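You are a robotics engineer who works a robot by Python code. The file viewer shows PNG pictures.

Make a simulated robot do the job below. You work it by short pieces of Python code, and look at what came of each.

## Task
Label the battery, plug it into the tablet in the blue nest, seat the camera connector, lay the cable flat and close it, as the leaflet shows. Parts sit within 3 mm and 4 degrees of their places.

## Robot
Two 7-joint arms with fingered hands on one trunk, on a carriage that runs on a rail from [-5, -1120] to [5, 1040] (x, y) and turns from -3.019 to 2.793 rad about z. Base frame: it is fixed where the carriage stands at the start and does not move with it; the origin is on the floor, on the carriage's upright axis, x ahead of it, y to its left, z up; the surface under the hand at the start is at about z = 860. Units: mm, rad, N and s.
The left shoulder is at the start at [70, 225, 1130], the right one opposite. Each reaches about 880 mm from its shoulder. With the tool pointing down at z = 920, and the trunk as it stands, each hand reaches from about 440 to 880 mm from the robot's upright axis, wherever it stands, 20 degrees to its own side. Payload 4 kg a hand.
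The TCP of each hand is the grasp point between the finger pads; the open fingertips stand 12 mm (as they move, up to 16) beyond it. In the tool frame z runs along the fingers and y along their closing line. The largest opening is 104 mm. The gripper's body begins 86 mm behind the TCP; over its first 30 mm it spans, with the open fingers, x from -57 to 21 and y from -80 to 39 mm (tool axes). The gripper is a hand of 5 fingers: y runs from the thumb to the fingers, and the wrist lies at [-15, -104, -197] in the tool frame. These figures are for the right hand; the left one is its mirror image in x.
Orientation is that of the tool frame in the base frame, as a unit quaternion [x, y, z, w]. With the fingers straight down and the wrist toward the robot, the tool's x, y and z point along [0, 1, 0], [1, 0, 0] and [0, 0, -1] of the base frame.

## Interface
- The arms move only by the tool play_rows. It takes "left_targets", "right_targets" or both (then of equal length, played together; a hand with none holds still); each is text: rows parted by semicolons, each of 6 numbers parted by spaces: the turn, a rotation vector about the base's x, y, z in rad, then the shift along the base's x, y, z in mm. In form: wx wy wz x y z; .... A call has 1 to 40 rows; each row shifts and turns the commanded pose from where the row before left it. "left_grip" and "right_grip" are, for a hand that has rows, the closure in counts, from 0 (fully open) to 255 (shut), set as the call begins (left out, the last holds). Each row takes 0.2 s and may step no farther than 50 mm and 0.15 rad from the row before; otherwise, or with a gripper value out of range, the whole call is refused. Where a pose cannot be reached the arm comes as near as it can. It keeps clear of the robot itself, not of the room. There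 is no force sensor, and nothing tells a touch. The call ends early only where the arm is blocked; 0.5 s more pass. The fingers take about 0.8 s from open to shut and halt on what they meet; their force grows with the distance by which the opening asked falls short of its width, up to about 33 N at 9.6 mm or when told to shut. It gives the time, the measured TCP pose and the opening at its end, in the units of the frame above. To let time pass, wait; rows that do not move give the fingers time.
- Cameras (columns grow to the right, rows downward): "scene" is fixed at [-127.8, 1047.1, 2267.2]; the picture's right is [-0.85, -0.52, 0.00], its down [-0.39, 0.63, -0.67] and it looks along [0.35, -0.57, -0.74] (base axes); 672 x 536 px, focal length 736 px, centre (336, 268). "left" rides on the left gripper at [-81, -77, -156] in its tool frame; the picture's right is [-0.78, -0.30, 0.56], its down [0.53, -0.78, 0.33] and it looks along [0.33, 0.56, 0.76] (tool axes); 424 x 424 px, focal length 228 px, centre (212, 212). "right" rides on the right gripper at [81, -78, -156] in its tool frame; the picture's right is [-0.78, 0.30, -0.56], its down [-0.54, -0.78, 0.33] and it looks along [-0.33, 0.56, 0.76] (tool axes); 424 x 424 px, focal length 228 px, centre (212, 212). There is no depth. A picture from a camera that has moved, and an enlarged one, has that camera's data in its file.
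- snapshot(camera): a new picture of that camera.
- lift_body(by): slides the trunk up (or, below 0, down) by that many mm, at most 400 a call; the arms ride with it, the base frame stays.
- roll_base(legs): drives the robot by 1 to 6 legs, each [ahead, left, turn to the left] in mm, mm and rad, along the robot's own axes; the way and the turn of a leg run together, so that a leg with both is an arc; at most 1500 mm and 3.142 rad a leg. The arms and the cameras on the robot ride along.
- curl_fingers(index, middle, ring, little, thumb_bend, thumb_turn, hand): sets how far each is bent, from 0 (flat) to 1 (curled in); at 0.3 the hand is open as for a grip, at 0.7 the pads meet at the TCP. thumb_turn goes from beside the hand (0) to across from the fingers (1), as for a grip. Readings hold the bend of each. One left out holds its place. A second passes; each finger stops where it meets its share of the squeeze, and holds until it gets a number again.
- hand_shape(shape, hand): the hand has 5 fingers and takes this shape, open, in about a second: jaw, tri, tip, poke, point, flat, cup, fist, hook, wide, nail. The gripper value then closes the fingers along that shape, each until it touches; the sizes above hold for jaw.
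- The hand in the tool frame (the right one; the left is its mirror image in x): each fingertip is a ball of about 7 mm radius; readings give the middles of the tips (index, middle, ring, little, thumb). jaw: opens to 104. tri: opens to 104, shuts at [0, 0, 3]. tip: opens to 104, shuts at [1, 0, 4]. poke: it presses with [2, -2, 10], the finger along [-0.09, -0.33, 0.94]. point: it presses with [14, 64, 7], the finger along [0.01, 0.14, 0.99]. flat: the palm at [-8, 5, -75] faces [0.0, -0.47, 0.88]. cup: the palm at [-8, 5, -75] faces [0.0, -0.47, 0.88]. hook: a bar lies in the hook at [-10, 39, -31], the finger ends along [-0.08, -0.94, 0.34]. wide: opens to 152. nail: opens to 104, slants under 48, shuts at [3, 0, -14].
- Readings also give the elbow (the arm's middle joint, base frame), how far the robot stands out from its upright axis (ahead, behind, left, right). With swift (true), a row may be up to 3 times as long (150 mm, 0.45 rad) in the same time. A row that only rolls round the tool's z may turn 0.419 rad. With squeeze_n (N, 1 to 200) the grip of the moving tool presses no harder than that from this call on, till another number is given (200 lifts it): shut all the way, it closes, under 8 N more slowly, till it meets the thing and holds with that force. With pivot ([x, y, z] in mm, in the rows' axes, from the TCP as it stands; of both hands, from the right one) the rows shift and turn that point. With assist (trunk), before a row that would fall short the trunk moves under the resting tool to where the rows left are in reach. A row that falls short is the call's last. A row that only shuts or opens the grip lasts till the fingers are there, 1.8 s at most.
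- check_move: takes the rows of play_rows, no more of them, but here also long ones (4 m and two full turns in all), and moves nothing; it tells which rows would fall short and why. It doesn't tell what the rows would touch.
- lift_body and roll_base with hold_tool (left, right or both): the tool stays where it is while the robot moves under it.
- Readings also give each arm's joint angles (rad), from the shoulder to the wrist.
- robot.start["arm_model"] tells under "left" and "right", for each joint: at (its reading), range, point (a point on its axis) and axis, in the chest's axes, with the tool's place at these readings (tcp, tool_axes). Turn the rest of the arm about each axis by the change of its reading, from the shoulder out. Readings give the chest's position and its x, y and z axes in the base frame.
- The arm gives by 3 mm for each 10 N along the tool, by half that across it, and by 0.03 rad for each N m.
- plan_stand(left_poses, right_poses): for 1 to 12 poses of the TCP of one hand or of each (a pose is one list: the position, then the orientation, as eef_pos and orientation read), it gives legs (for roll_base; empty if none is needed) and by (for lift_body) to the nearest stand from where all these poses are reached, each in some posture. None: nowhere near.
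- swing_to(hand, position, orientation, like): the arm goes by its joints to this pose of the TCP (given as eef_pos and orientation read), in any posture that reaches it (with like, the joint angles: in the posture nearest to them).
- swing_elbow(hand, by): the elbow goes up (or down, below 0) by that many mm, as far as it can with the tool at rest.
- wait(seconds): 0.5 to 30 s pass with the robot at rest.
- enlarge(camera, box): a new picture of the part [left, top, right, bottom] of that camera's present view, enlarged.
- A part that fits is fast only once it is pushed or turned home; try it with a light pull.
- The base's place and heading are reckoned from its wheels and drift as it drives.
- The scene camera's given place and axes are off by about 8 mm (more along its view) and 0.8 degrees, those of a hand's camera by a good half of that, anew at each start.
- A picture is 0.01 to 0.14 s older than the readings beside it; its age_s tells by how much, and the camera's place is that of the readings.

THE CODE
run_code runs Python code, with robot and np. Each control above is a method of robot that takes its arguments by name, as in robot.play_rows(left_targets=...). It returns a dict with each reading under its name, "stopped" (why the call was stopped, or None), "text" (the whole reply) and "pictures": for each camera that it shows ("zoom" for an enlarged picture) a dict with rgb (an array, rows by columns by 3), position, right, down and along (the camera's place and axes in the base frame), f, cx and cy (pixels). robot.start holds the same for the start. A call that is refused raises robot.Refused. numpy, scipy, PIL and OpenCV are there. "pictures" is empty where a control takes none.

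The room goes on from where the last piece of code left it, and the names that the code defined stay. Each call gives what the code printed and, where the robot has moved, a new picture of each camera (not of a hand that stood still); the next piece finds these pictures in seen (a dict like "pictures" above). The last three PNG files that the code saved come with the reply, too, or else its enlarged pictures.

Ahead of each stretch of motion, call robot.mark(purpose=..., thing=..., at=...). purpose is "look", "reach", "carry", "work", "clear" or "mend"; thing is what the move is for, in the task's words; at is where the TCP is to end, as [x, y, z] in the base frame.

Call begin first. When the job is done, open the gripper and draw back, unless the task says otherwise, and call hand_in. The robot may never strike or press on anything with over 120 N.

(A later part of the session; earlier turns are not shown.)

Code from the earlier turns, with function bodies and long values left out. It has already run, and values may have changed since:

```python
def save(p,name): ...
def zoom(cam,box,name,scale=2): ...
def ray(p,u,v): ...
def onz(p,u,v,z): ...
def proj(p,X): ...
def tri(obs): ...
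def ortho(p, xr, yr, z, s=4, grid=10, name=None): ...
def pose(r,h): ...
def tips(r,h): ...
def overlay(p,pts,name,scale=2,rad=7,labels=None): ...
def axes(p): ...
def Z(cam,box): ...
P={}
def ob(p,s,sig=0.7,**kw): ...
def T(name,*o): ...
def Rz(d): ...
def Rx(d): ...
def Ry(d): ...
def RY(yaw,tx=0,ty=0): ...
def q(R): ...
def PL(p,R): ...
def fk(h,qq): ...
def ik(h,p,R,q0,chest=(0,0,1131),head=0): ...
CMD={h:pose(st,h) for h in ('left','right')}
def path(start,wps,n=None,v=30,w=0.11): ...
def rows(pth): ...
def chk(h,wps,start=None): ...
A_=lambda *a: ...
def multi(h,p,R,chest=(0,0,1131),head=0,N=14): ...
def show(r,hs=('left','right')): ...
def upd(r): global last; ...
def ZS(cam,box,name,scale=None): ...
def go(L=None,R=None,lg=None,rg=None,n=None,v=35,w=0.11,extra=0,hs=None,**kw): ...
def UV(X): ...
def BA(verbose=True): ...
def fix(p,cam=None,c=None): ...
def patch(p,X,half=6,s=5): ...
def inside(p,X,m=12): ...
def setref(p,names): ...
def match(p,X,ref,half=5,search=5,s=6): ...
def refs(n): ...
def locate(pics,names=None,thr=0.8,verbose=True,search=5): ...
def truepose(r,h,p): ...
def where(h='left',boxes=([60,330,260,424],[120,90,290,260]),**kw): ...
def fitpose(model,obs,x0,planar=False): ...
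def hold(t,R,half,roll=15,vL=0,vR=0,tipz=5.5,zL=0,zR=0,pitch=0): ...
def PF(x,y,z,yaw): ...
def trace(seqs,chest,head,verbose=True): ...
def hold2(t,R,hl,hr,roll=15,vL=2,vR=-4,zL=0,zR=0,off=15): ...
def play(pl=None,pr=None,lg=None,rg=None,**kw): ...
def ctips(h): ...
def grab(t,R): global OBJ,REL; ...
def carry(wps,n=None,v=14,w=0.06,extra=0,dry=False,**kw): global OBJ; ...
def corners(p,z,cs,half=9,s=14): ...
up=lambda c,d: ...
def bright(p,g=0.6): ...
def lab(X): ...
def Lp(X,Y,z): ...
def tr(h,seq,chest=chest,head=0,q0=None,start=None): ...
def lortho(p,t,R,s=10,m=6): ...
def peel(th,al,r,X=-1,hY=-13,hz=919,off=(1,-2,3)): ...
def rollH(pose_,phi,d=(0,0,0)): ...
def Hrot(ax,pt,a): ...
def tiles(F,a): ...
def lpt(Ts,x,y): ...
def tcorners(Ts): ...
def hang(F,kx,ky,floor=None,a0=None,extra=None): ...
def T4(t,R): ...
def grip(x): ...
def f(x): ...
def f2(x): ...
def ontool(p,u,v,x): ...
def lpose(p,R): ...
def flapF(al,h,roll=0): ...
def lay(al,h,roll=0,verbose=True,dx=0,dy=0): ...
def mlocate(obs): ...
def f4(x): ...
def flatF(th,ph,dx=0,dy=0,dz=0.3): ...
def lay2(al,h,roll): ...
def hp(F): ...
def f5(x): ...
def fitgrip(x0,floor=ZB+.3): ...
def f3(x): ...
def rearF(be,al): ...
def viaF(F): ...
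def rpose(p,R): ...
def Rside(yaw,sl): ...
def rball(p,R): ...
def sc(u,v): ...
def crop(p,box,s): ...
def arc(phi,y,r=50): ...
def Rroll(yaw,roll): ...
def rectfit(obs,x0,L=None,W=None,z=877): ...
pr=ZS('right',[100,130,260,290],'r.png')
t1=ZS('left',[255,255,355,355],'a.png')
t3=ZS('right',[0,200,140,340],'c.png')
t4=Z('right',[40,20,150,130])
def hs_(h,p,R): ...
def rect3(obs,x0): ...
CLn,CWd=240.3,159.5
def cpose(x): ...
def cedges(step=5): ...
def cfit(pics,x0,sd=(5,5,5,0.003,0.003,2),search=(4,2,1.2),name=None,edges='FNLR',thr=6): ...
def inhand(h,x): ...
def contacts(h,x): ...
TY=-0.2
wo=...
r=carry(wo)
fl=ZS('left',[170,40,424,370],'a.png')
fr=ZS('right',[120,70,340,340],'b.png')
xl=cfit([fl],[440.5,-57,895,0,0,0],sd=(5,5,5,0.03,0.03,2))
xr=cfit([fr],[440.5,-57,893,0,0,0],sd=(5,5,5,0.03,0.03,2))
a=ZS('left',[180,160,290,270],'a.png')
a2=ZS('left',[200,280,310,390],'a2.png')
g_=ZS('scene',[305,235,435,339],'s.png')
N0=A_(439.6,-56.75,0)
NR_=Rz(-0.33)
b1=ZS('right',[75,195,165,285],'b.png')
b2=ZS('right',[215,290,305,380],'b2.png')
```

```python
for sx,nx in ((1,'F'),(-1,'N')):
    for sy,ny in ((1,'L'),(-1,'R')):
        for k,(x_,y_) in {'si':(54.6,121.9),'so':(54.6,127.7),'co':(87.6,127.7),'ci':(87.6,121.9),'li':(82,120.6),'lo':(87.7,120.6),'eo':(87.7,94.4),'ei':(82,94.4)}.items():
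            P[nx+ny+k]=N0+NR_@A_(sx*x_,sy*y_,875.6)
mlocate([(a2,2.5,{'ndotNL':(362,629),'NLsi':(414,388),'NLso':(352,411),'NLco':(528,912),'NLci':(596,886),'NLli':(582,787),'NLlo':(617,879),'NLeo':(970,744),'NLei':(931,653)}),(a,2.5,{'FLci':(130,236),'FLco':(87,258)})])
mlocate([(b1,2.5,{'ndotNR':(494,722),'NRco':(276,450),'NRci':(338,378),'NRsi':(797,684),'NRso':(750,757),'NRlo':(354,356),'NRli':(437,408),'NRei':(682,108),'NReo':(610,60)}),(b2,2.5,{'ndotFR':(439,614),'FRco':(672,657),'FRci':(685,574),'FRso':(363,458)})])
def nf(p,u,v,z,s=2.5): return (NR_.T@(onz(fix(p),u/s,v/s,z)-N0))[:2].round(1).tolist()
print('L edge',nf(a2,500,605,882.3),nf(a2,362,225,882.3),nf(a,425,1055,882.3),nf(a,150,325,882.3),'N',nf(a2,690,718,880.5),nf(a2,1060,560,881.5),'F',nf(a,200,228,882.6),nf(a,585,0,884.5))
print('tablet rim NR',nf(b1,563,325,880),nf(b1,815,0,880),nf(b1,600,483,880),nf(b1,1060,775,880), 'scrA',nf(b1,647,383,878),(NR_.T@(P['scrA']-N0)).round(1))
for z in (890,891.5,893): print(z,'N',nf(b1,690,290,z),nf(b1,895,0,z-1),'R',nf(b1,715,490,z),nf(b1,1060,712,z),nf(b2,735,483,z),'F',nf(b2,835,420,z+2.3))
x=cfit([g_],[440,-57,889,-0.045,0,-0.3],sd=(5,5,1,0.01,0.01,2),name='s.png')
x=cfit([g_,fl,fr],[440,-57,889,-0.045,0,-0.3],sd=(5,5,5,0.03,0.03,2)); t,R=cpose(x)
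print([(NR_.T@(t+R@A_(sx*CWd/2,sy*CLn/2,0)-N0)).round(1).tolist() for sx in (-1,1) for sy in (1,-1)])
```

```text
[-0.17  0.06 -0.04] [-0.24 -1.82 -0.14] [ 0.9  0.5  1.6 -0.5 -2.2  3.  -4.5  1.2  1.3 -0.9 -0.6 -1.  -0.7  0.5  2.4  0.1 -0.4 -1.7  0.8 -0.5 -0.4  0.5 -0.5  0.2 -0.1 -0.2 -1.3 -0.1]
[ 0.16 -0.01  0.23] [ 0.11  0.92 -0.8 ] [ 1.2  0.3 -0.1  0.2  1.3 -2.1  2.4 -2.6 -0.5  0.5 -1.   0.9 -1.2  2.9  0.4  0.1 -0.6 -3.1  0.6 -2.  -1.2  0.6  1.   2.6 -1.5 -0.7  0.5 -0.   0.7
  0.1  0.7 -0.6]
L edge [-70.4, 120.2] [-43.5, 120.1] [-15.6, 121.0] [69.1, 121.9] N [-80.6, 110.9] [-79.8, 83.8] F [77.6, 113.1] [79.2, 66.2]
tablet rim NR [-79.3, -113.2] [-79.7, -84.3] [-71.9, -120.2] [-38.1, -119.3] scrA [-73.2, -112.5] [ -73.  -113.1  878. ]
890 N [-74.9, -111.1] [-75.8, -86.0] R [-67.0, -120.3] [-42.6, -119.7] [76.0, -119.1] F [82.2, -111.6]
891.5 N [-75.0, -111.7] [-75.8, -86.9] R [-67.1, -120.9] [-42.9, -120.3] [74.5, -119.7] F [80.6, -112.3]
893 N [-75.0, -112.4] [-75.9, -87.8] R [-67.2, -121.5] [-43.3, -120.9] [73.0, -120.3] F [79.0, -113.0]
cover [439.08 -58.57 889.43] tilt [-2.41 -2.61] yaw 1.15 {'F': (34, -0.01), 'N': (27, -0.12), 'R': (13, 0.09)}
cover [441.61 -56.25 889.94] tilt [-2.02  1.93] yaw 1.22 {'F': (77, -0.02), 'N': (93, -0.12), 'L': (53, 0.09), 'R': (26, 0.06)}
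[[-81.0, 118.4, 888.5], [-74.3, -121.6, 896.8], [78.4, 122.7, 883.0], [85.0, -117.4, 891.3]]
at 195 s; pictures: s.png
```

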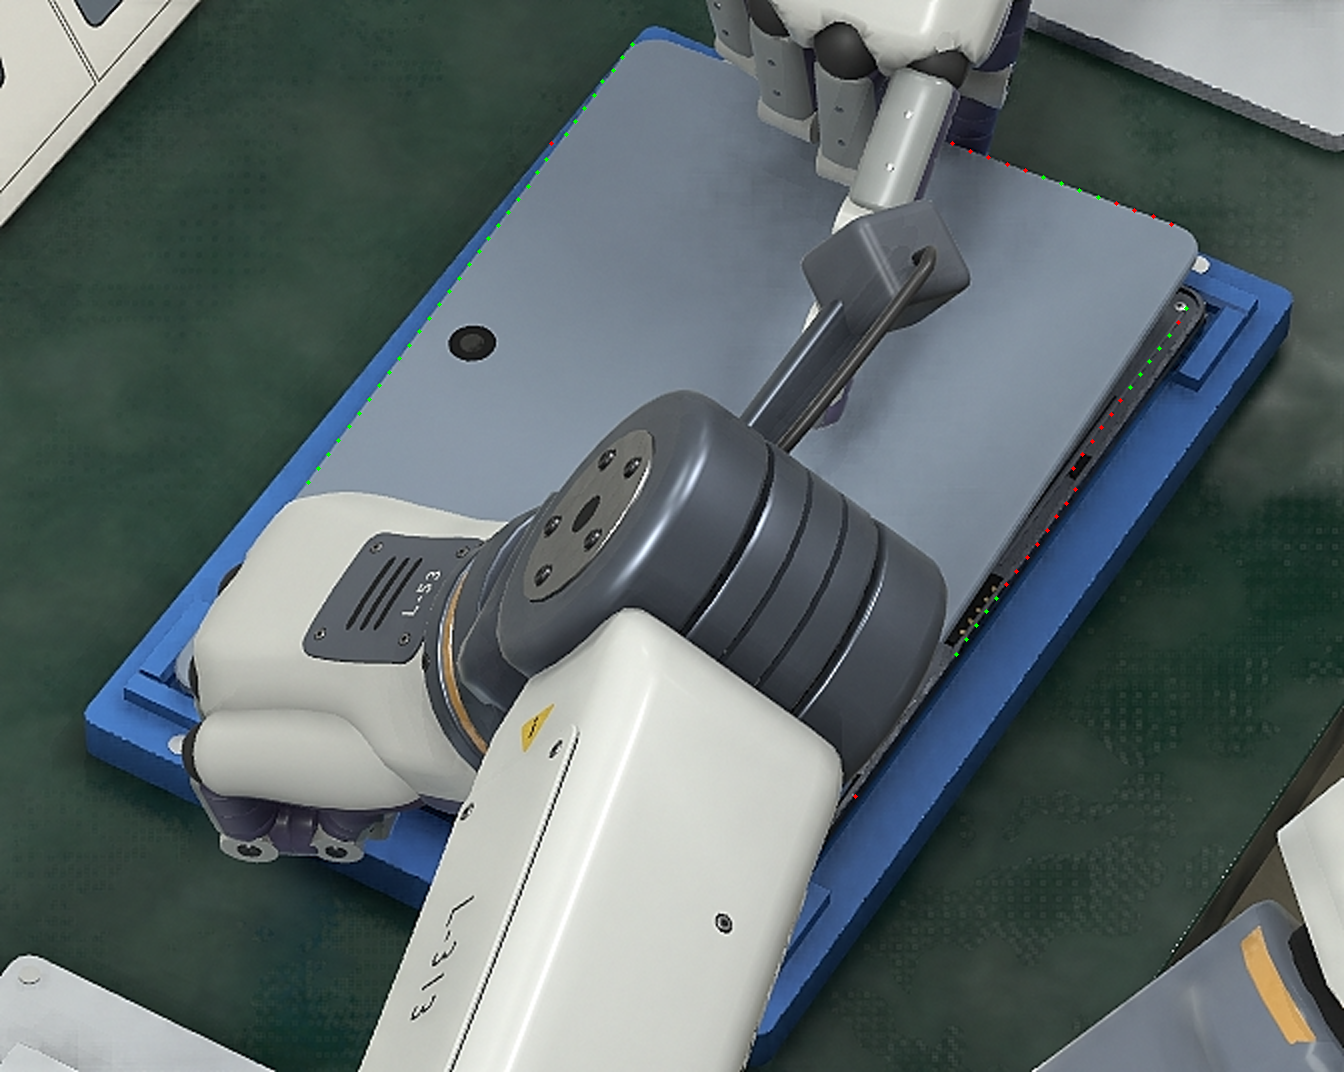

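```python
robot.mark(purpose='carry',thing='cover',at=list(map(float,CMD['right'][0]+A_(-4.8,0,-9.5))))
r=go(R=[up(CMD['right'],(-4.8,0,-4))],n=4,hs=['left','right'])
a2=ZS('left',[200,280,310,390],'a2.png'); b1=ZS('right',[75,195,165,285],'b.png'); b2=ZS('right',[215,290,305,380],'b2.png')
```

```text
rows 4
t 196.8 stopped None
left [440.5  69.8 893.2] err [ 0.35 -0.15 -1.3 ] [-0.05 -0.06 -0.19] gap 58.6 q [0.717, 0.745, -1.358, 2.147, 0.243, -1.223, 1.506] elbow [246.7, 442.5, 1093.7]
   tips [[0.4, 36.2, 3.5], [8.7, -2.7, -47.6], [25.5, -5.9, -55.3], [37.2, -8.0, -62.2], [0.7, -35.7, 3.0]] [0.48, 0.93, 0.95, 0.96, 0.46, 1.0]
right [ 428.1 -154.8  889.7] err [ 1.2   1.04 -0.5 ] [-0.11 -0.01 -0.12] gap 112.1 q [1.271, 0.942, -1.813, 1.836, 1.855, -0.724, -1.045] elbow [274.0, -488.9, 1222.7]
   tips [[12.0, 95.3, -25.1], [-11.0, -7.1, -56.8], [-25.4, -10.7, -62.8], [-36.8, -9.7, -67.2], [-1.0, -27.7, 4.9]] [0.01, 1.0, 1.0, 1.0, 0.68, 1.0]
at 197 s; pictures: scene, right, a2.png, b.png, b2.png
```

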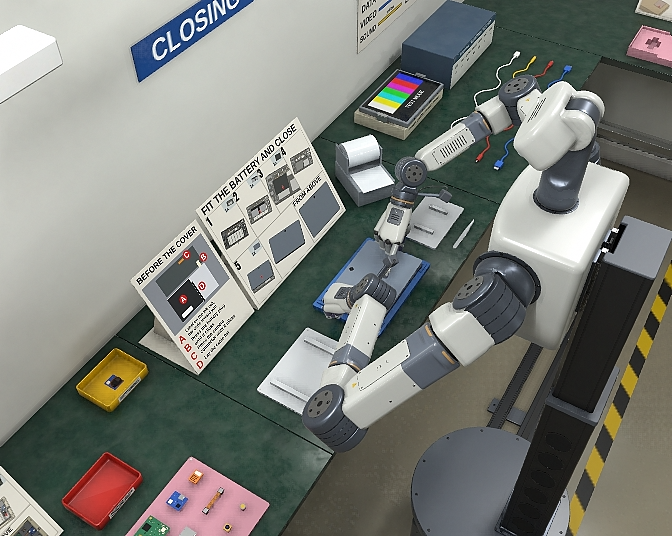

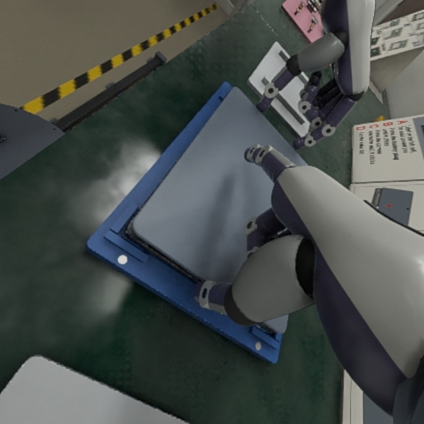

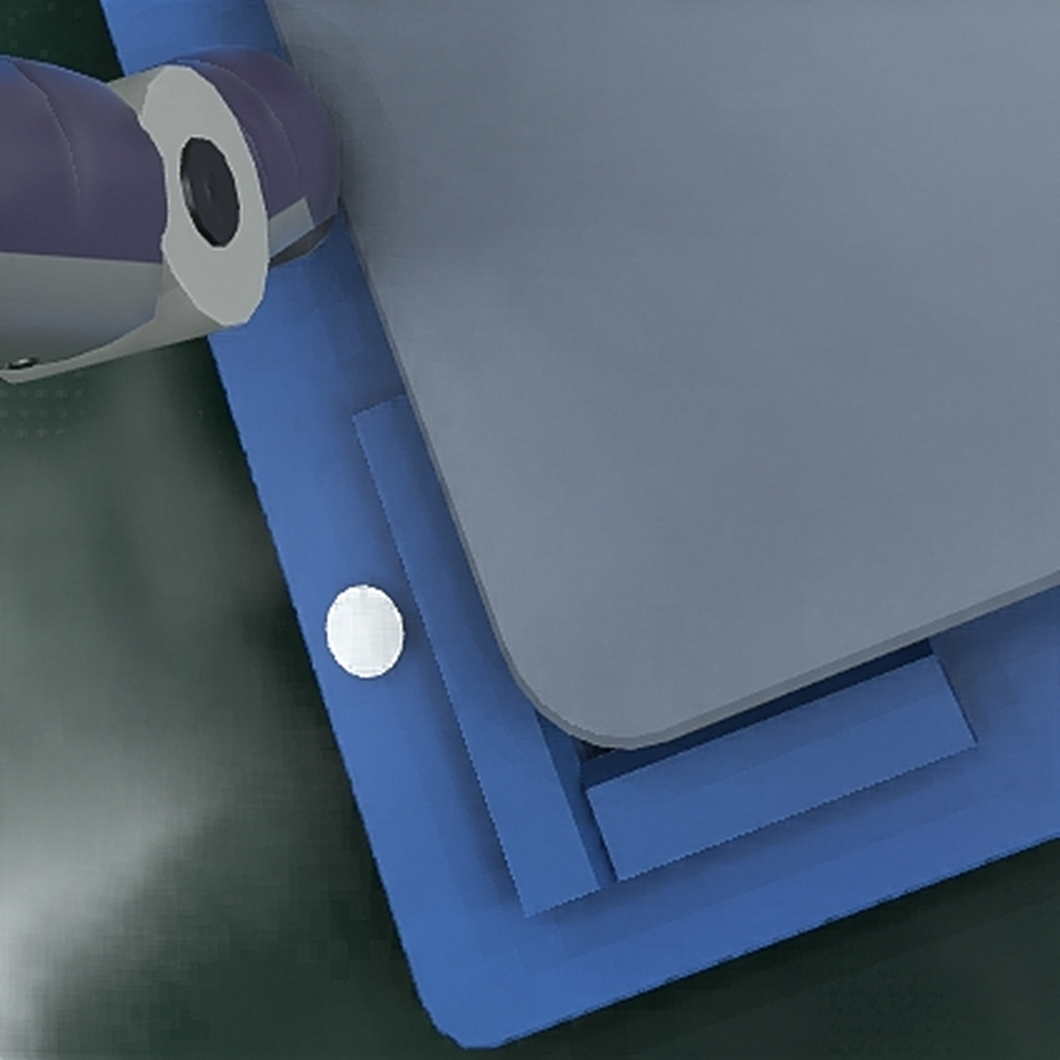

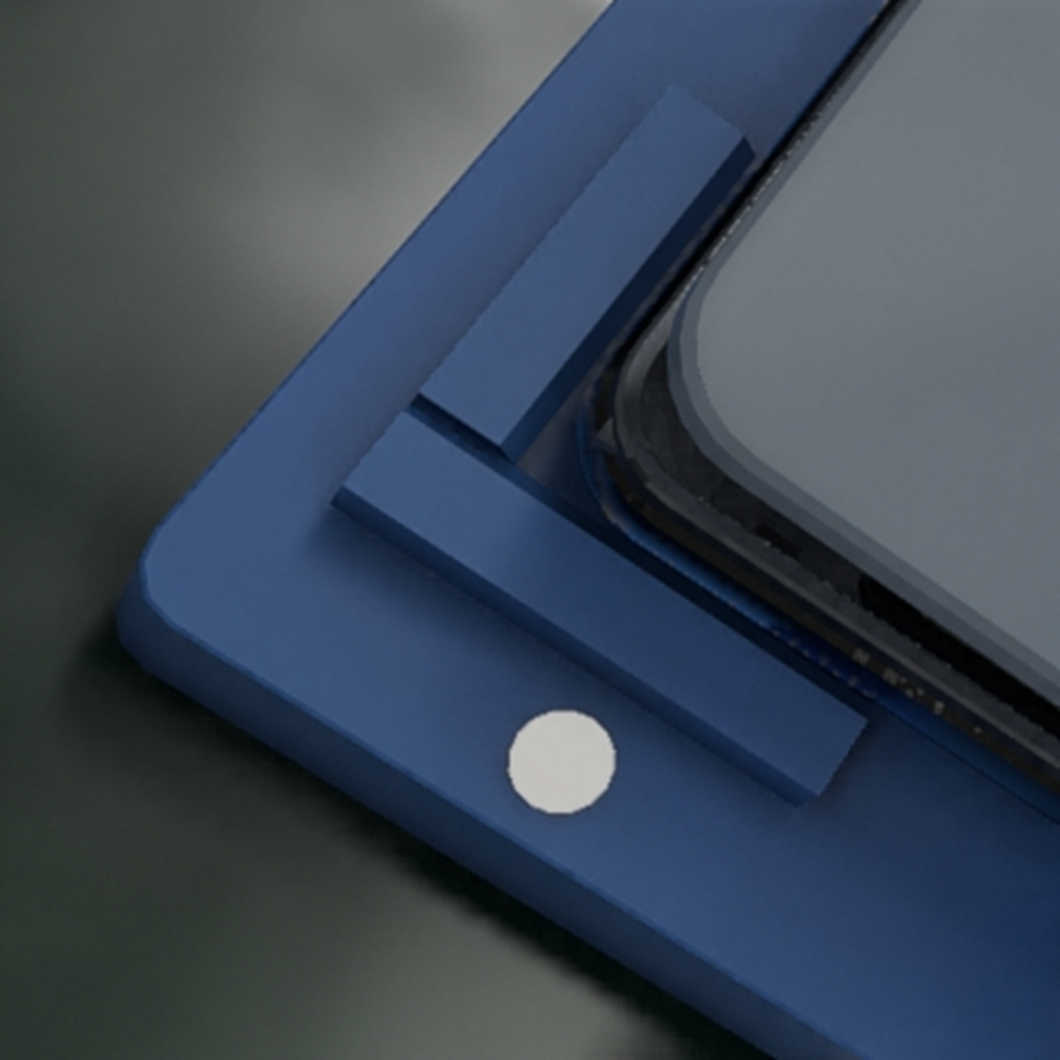

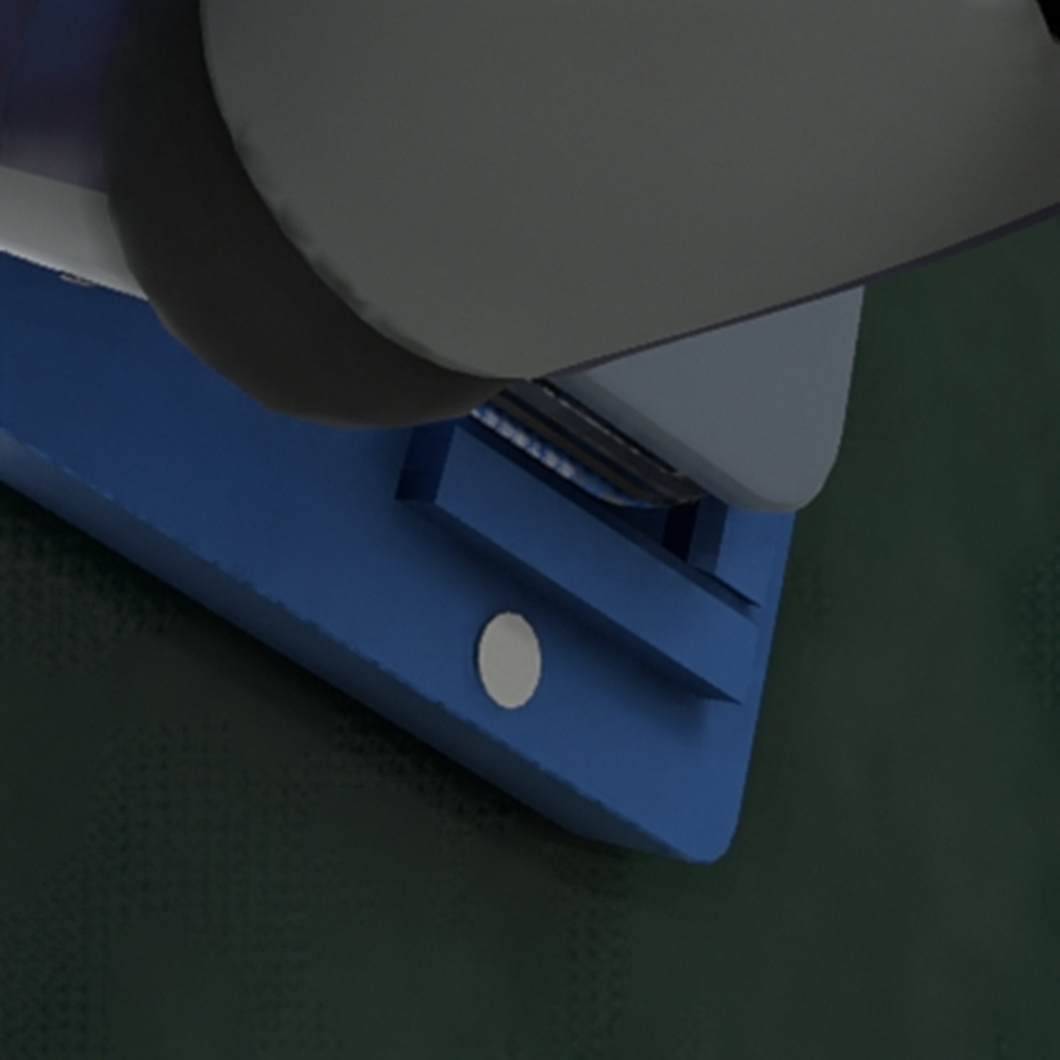

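```python
a=ZS('left',[180,160,290,270],'a.png')
mlocate([(a2,2.5,{'ndotNL':(365,631),'NLso':(353,414),'NLco':(530,915),'NLci':(600,889),'NLli':(586,789),'NLlo':(620,882),'NLeo':(974,746),'NLei':(935,655)}),(a,2.5,{'FLci':(131,237),'FLco':(88,259)})])
mlocate([(b1,2.5,{'ndotNR':(562,762),'NRco':(343,484),'NRci':(405,412),'NRsi':(867,722),'NRso':(820,796),'NRlo':(421,391),'NRli':(502,444),'NRei':(745,136),'NReo':(674,85)}),(b2,2.5,{'ndotFR':(510,660),'FRco':(742,701),'FRci':(756,617),'FRso':(433,503)})])
print('L edge',nf(a2,505,665,882.3),nf(a2,355,250,882.3),'N',nf(a2,685,738,880.5),nf(a2,1060,587,881.3))
for z in (886,887.5,889): print(z,'N',nf(b1,695,280,z),nf(b1,900,0,z-0.6),'R',nf(b1,722,470,z),nf(b1,1060,700,z),nf(b2,745,505,z),'F',nf(b2,840,440,z+2.3))
g_=ZS('scene',[365,240,435,296],'s.png')
```

```text
[-0.12  0.06 -0.02] [-0.21 -1.58 -0.19] [ 0.9  0.6 -1.   2.1 -3.4  0.9  1.2 -1.2 -0.9 -0.8 -0.2  0.2  2.7  0.1 -0.2 -1.8  1.  -0.6 -0.3  0.4 -0.3  0.2 -0.1 -0.1 -1.1 -0.1]
[ 0.31 -0.01  0.19] [-0.63  0.31  0.09] [ 0.8 -0.1 -0.3  1.7  0.8 -1.8  1.4 -3.1 -1.   0.6 -1.6  0.3 -0.2  2.   1.1  0.3 -0.7 -1.4  0.5 -2.6 -0.5  1.   0.3  2.7 -0.6 -1.4  0.9 -0.   0.5
 -0.4  0.2  0.1]
L edge [-73.6, 121.5] [-44.8, 121.5] N [-81.3, 111.9] [-81.0, 84.8]
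886 N [-79.3, -109.4] [-79.9, -85.0] R [-71.6, -118.2] [-47.2, -118.1] [73.5, -118.9] F [79.2, -111.5]
887.5 N [-79.4, -110.1] [-79.9, -85.9] R [-71.7, -118.8] [-47.5, -118.7] [72.0, -119.5] F [77.6, -112.2]
889 N [-79.4, -110.8] [-79.9, -86.8] R [-71.8, -119.4] [-47.9, -119.3] [70.5, -120.1] F [76.0, -112.9]
at 197 s; pictures: a.png, s.png
```

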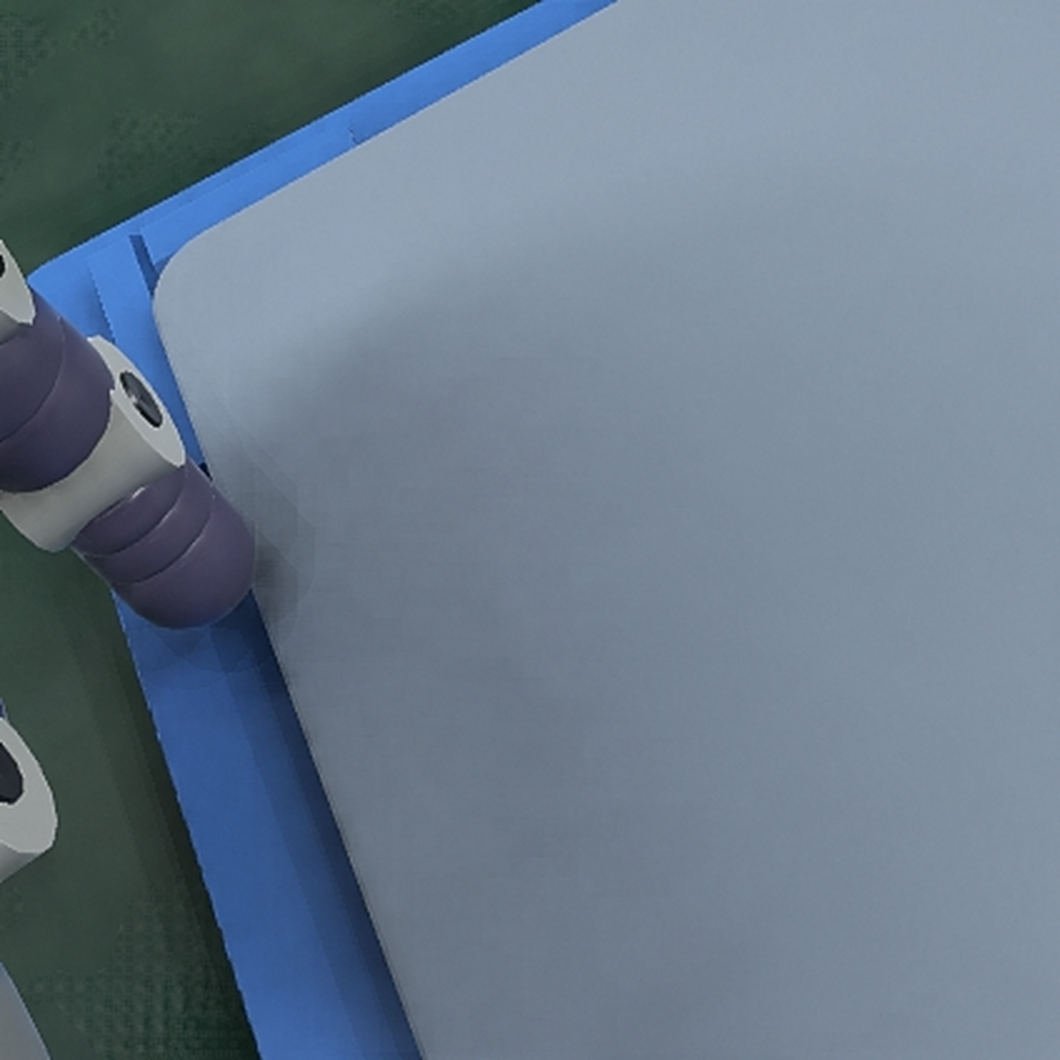

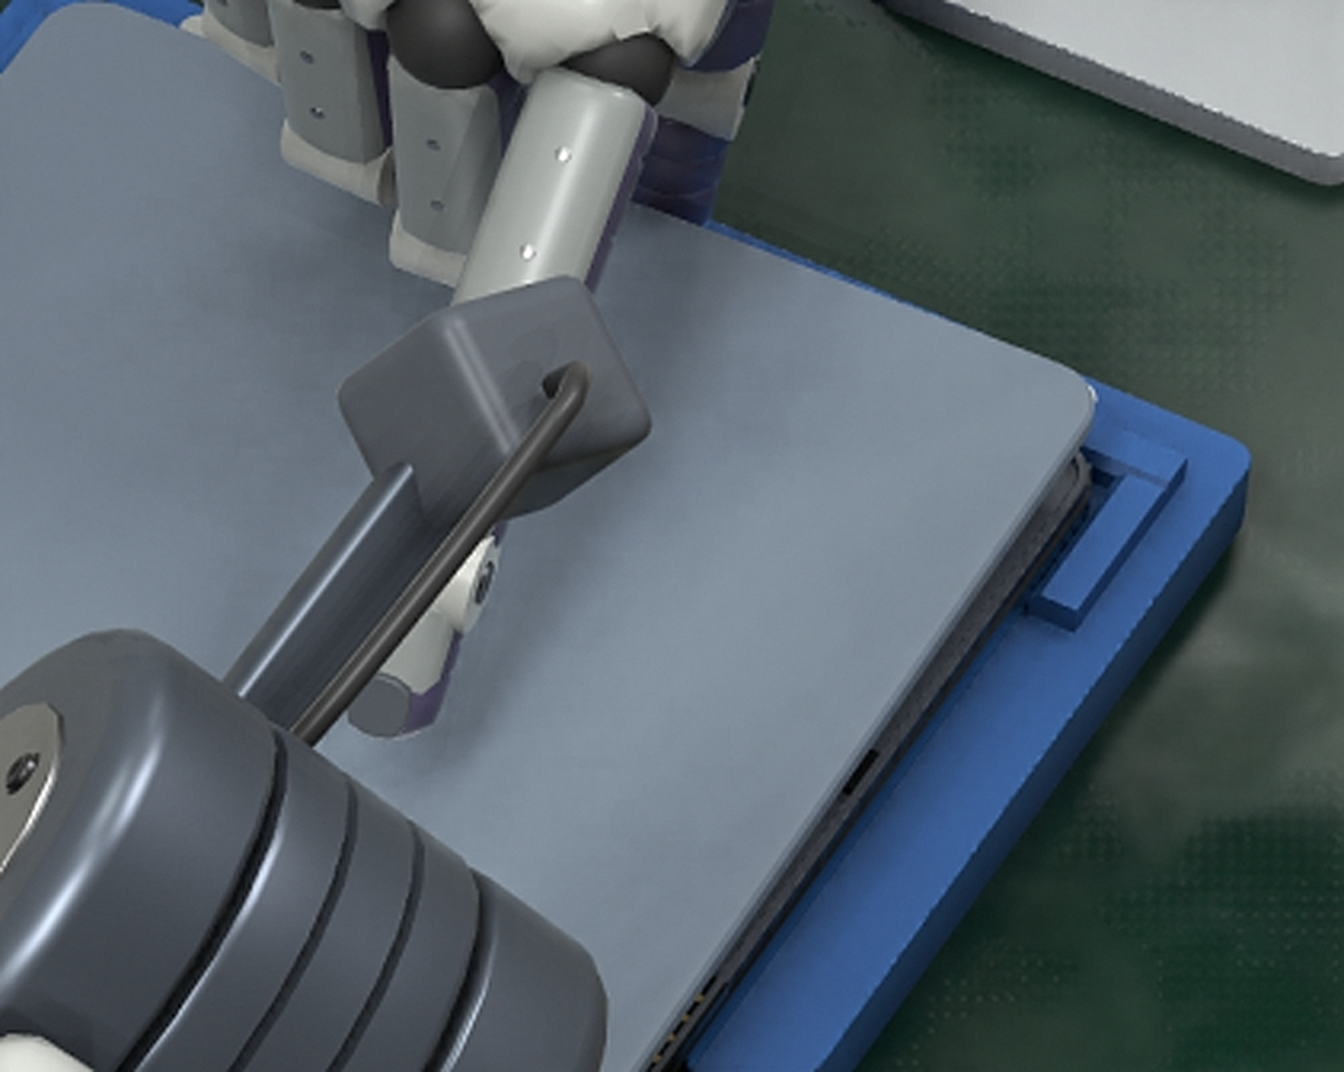

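```python
r=go(L=[up(CMD['left'],(2,-1.6,0))],R=[up(CMD['right'],(0,-0.8,-4.5))],n=4)
a2=ZS('left',[200,280,310,390],'a2.png'); b1=ZS('right',[80,198,170,288],'b.png'); b2=ZS('right',[215,290,305,380],'b2.png')
```

```text
rows 4
t 198.0 stopped None
left [441.2  68.7 893.1] err [-0.95  0.35 -1.4 ] [-0.05 -0.22 -0.17] gap 58.0 q [0.717, 0.742, -1.358, 2.142, 0.241, -1.22, 1.504] elbow [249.6, 441.3, 1091.6]
   tips [[0.3, 35.2, 4.4], [8.7, -2.7, -47.6], [25.5, -5.9, -55.3], [37.2, -8.0, -62.2], [-0.4, -38.2, 3.8]] [0.48, 0.93, 0.95, 0.96, 0.47, 1.0]
right [ 427.  -157.4  886.4] err [ 0.1  -0.76  0.7 ] [ 0.    0.   -0.12] gap 112.1 q [1.26, 0.942, -1.812, 1.827, 1.855, -0.719, -1.056] elbow [272.7, -488.4, 1221.3]
   tips [[12.0, 95.3, -25.1], [-11.0, -7.1, -56.8], [-25.4, -10.7, -62.8], [-36.8, -9.7, -67.2], [-1.0, -27.7, 4.9]] [0.01, 1.0, 1.0, 1.0, 0.68, 1.0]
at 198 s; pictures: scene, right, a2.png, b.png, b2.png
```

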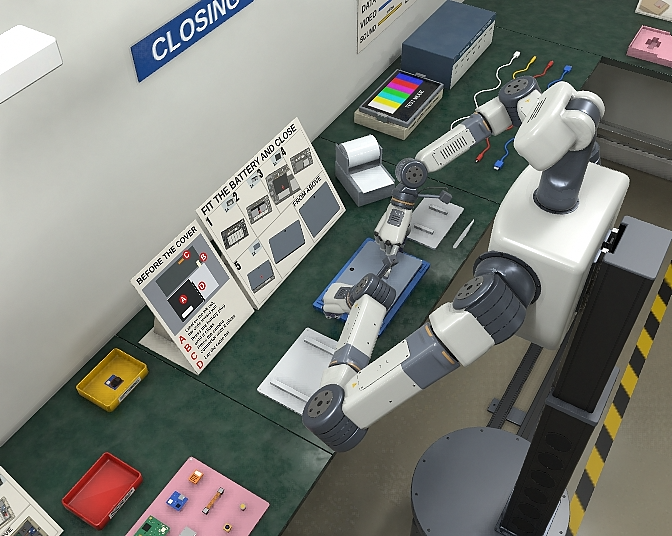

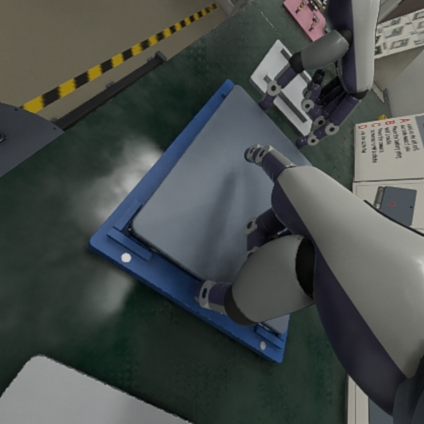

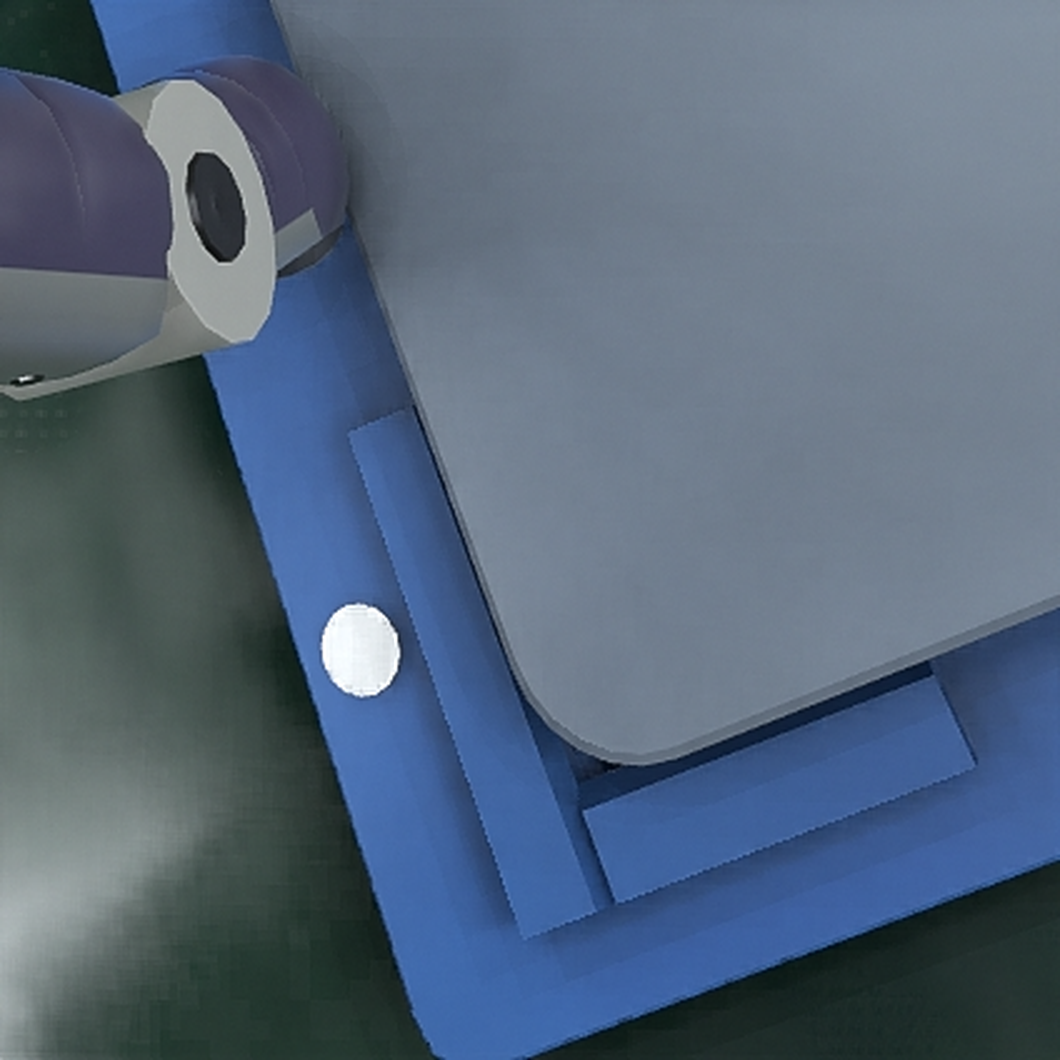

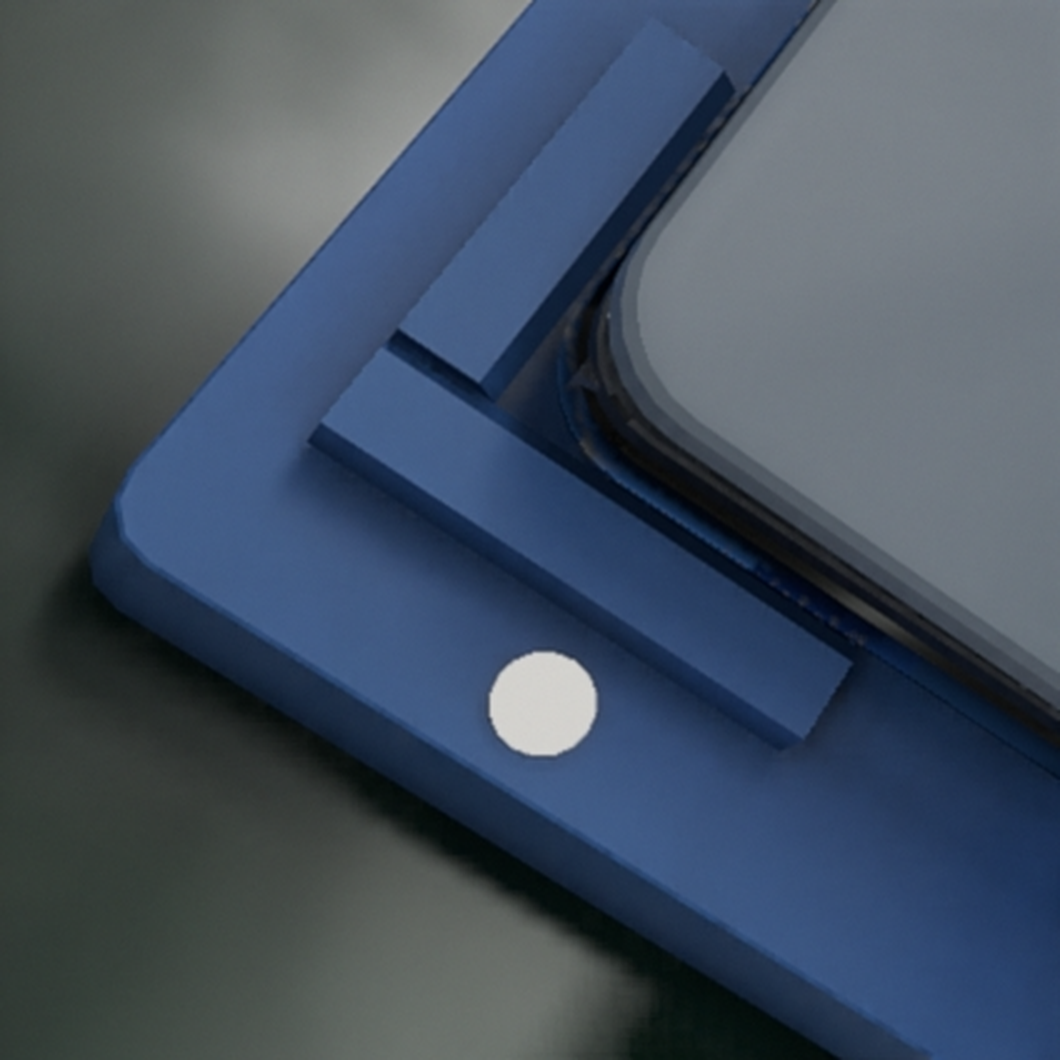

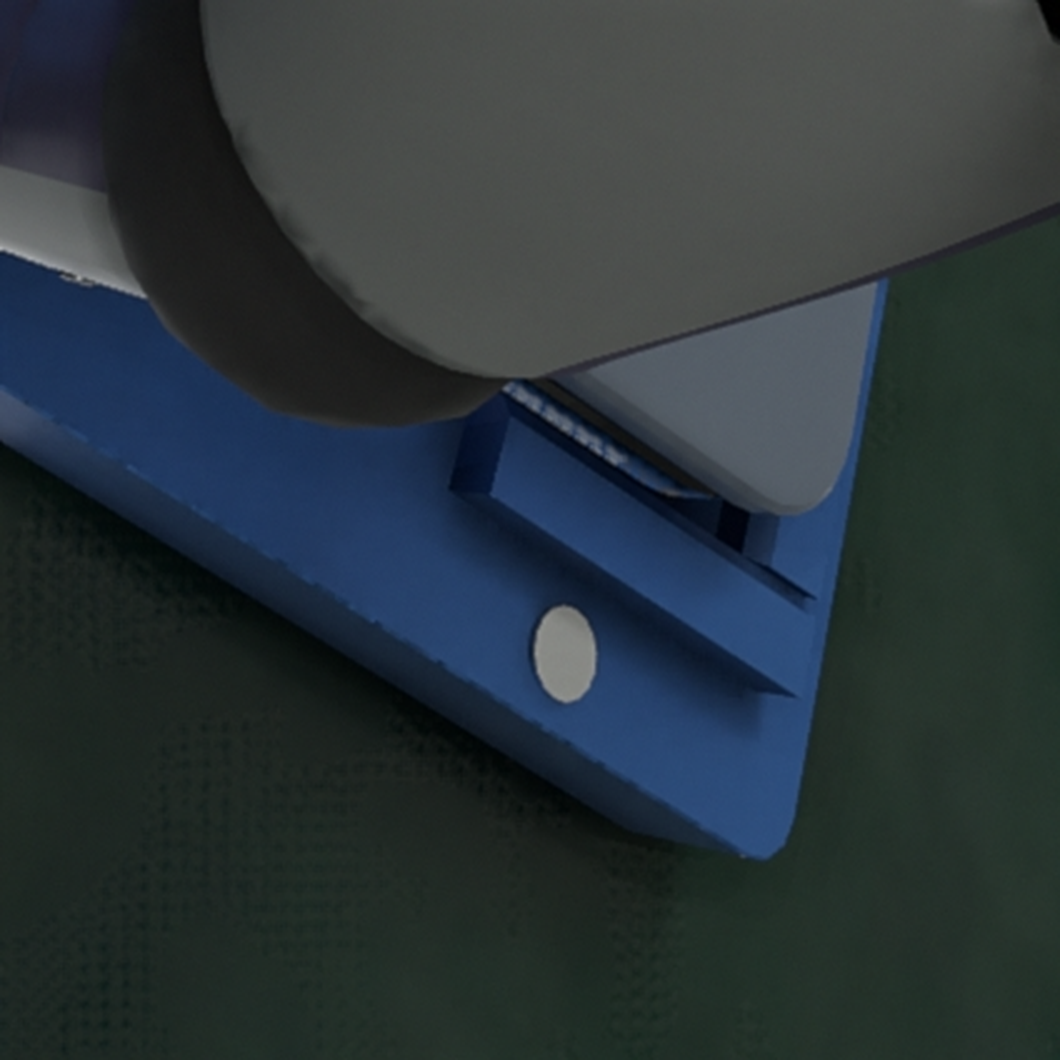

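```python
a=ZS('left',[180,160,290,270],'a.png')
mlocate([(a2,2.5,{'ndotNL':(360,650),'NLso':(349,433),'NLco':(526,939),'NLci':(597,910),'NLli':(583,811),'NLlo':(617,904),'NLeo':(975,765),'NLei':(935,674)})])
mlocate([(b1,2.5,{'ndotNR':(543,704),'NRco':(320,422),'NRci':(384,347),'NRsi':(852,663),'NRso':(804,738),'NRlo':(400,326),'NRli':(482,380),'NRei':(724,69),'NReo':(651,18)}),(b2,2.5,{'ndotFR':(565,654),'FRco':(798,696),'FRci':(811,611),'FRso':(490,495)})])
print('L edge',nf(a2,510,680,882.3),nf(a2,360,255,882.3),'N',nf(a2,690,755,880.5),nf(a2,1060,608,881.0))
for z in (881,882,883.5): print(z,'N',nf(b1,635,248,z),nf(b1,822,0,z-0.3),'R',nf(b1,665,440,z),nf(b1,1060,703,z),nf(b2,750,508,z),'F',nf(b2,853,440,z+2.3))
g_=ZS('scene',[385,250,435,290],'s.png')
```

```text
[-0.01 -0.11  0.01] [-0.99  0.34  0.71] [ 1.8  0.4 -0.7  0.7 -2.9 -0.3  1.3 -0.4 -0.7 -1.5  0.1  0.3  1.8  2.  -0.7 -0.7 -0.  -0.3  0.  -0.7  0.2  0.5]
[0.29 0.18 0.2 ] [-0.17  2.14  1.42] [ 0.7 -0.1  0.1  0.6  0.1 -1.5  0.9 -2.4 -0.8  1.2 -2.3  0.4 -0.7  2.3  1.4  0.6  0.3 -1.8  0.5 -2.6 -0.3  0.6  0.6  2.2 -2.1 -1.4  0.8  0.5  0.6
 -0.1  1.5  1. ]
L edge [-73.5, 120.9] [-44.3, 120.6] N [-81.3, 111.3] [-81.1, 84.8]
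881 N [-79.9, -110.5] [-80.1, -89.0] R [-71.9, -119.3] [-43.3, -118.9] [73.9, -119.9] F [80.3, -111.9]
882 N [-79.9, -111.0] [-80.1, -89.6] R [-72.0, -119.7] [-43.6, -119.3] [72.8, -120.3] F [79.3, -112.4]
883.5 N [-80.0, -111.6] [-80.1, -90.5] R [-72.1, -120.2] [-44.0, -119.9] [71.3, -120.8] F [77.6, -113.0]
at 198 s; pictures: a.png, s.png
```

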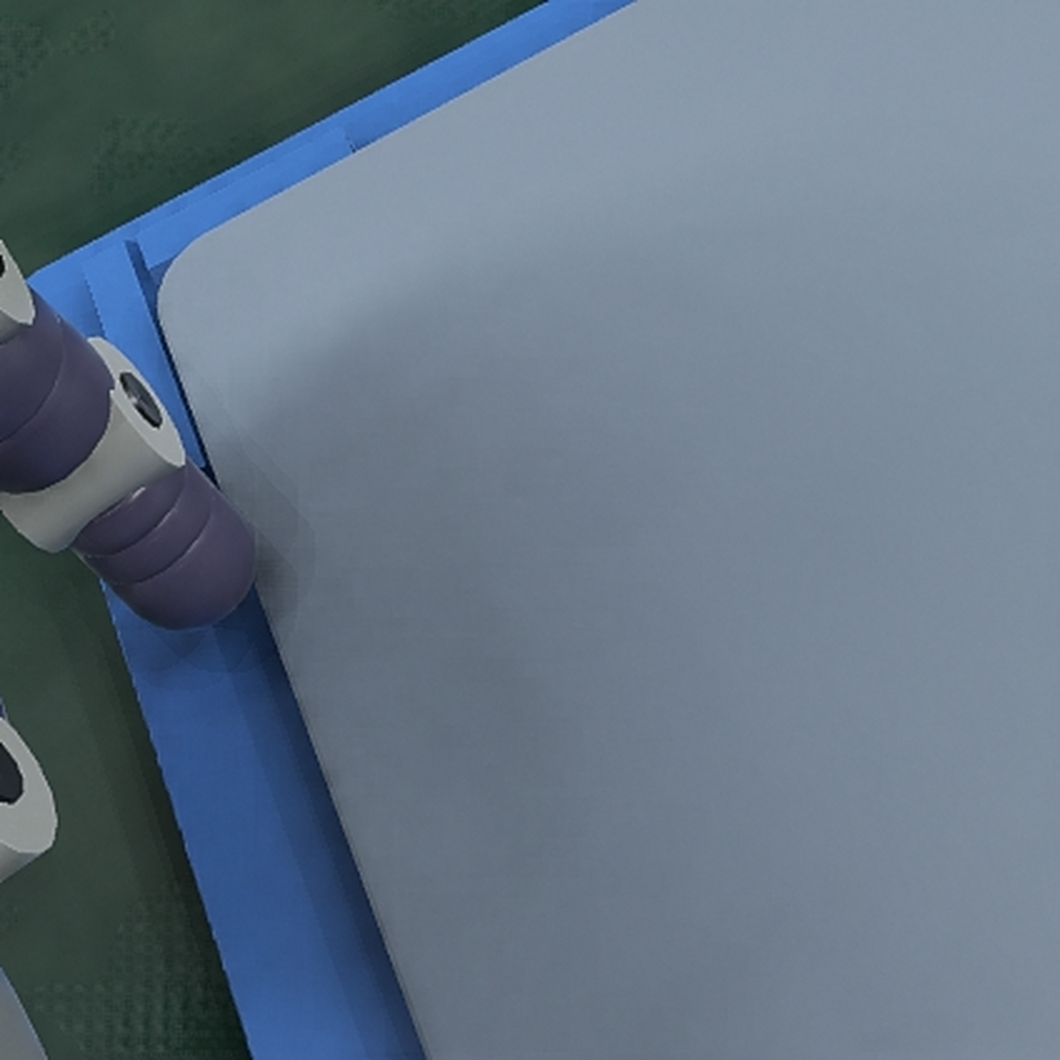

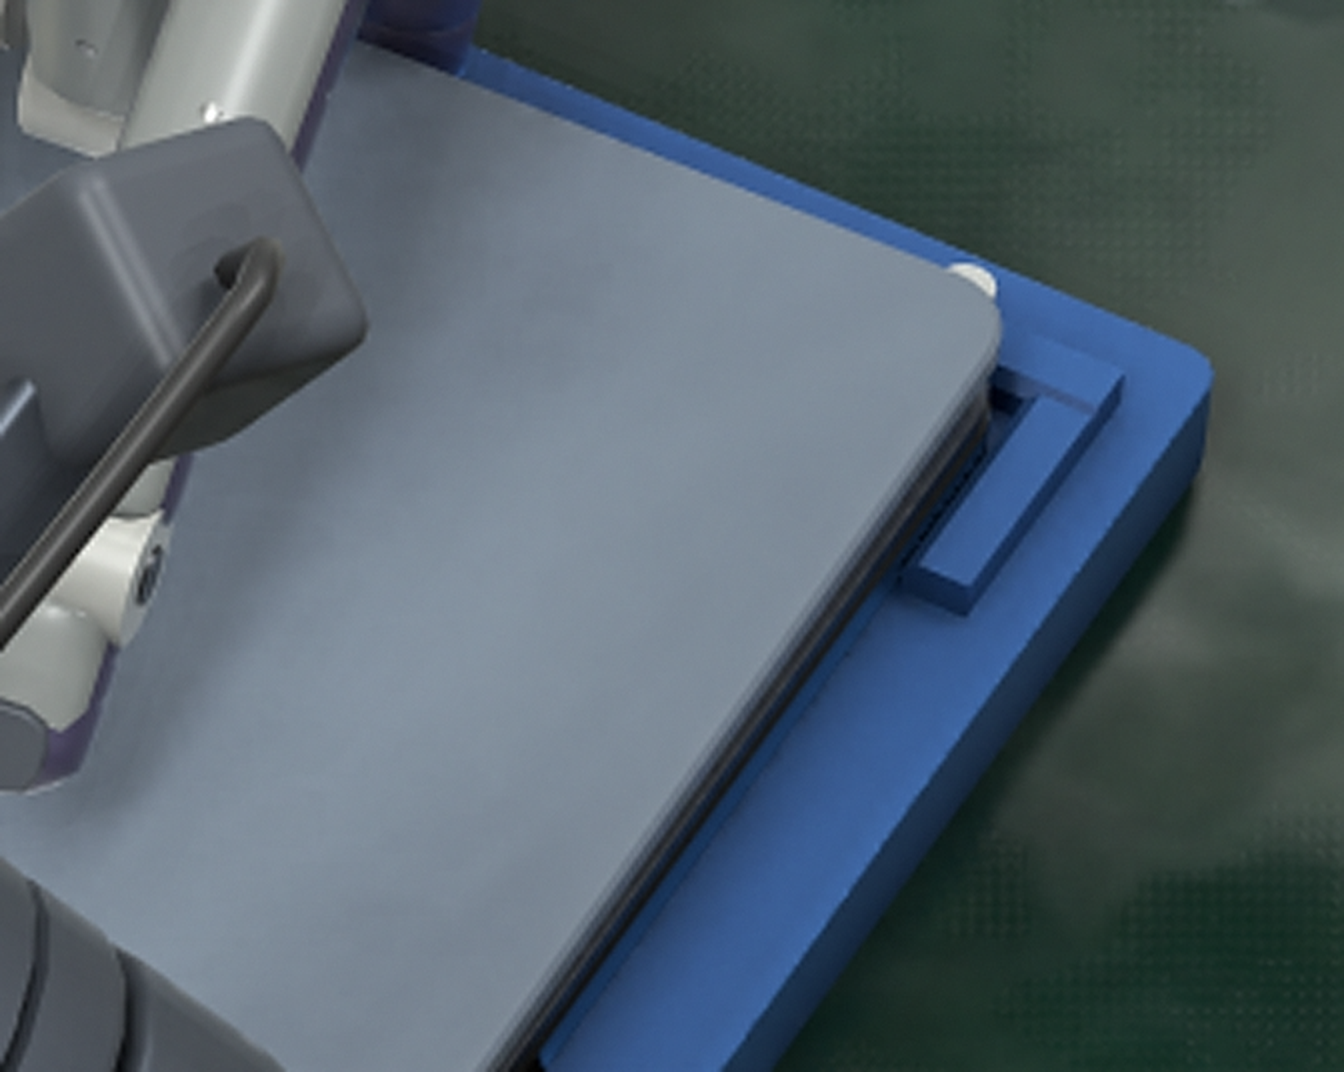

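```python
robot.mark(purpose='clear',thing='cover',at=list(map(float,CMD['right'][0])))
r=upd(robot.curl_fingers(thumb_bend=0.5,hand='right')); show(r)
a2=ZS('left',[200,280,310,390],'a2.png'); b1=ZS('right',[80,198,170,288],'b.png'); g_=ZS('scene',[385,250,435,290],'s.png'); b2=Z('right',[215,290,305,380])
```

```text
t 199.2 stopped None
left [440.5  67.6 894.6] err [-1.65 -0.75  0.1 ] [-0.14 -0.43  0.1 ] gap 58.1 q [0.717, 0.74, -1.356, 2.143, 0.239, -1.223, 1.508] elbow [249.6, 441.3, 1091.6]
   tips [[-0.6, 34.5, 3.8], [8.7, -2.7, -47.6], [25.5, -5.9, -55.3], [37.2, -8.0, -62.2], [-0.3, -37.1, 3.1]] [0.48, 0.93, 0.95, 0.96, 0.48, 1.0]
right [ 426.7 -157.   886.3] err [-0.2  -0.36  0.6 ] [-0.01  0.11 -0.12] gap 123.3 q [1.26, 0.941, -1.813, 1.829, 1.855, -0.717, -1.054] elbow [275.7, -490.6, 1217.9]
   tips [[12.0, 95.3, -25.1], [-11.0, -7.1, -56.8], [-25.4, -10.7, -62.8], [-36.8, -9.7, -67.2], [-0.6, -38.4, 2.7]] [0.01, 1.0, 1.0, 1.0, 0.58, 0.99]
at 199 s; pictures: scene, right, a2.png, b.png, s.png
```

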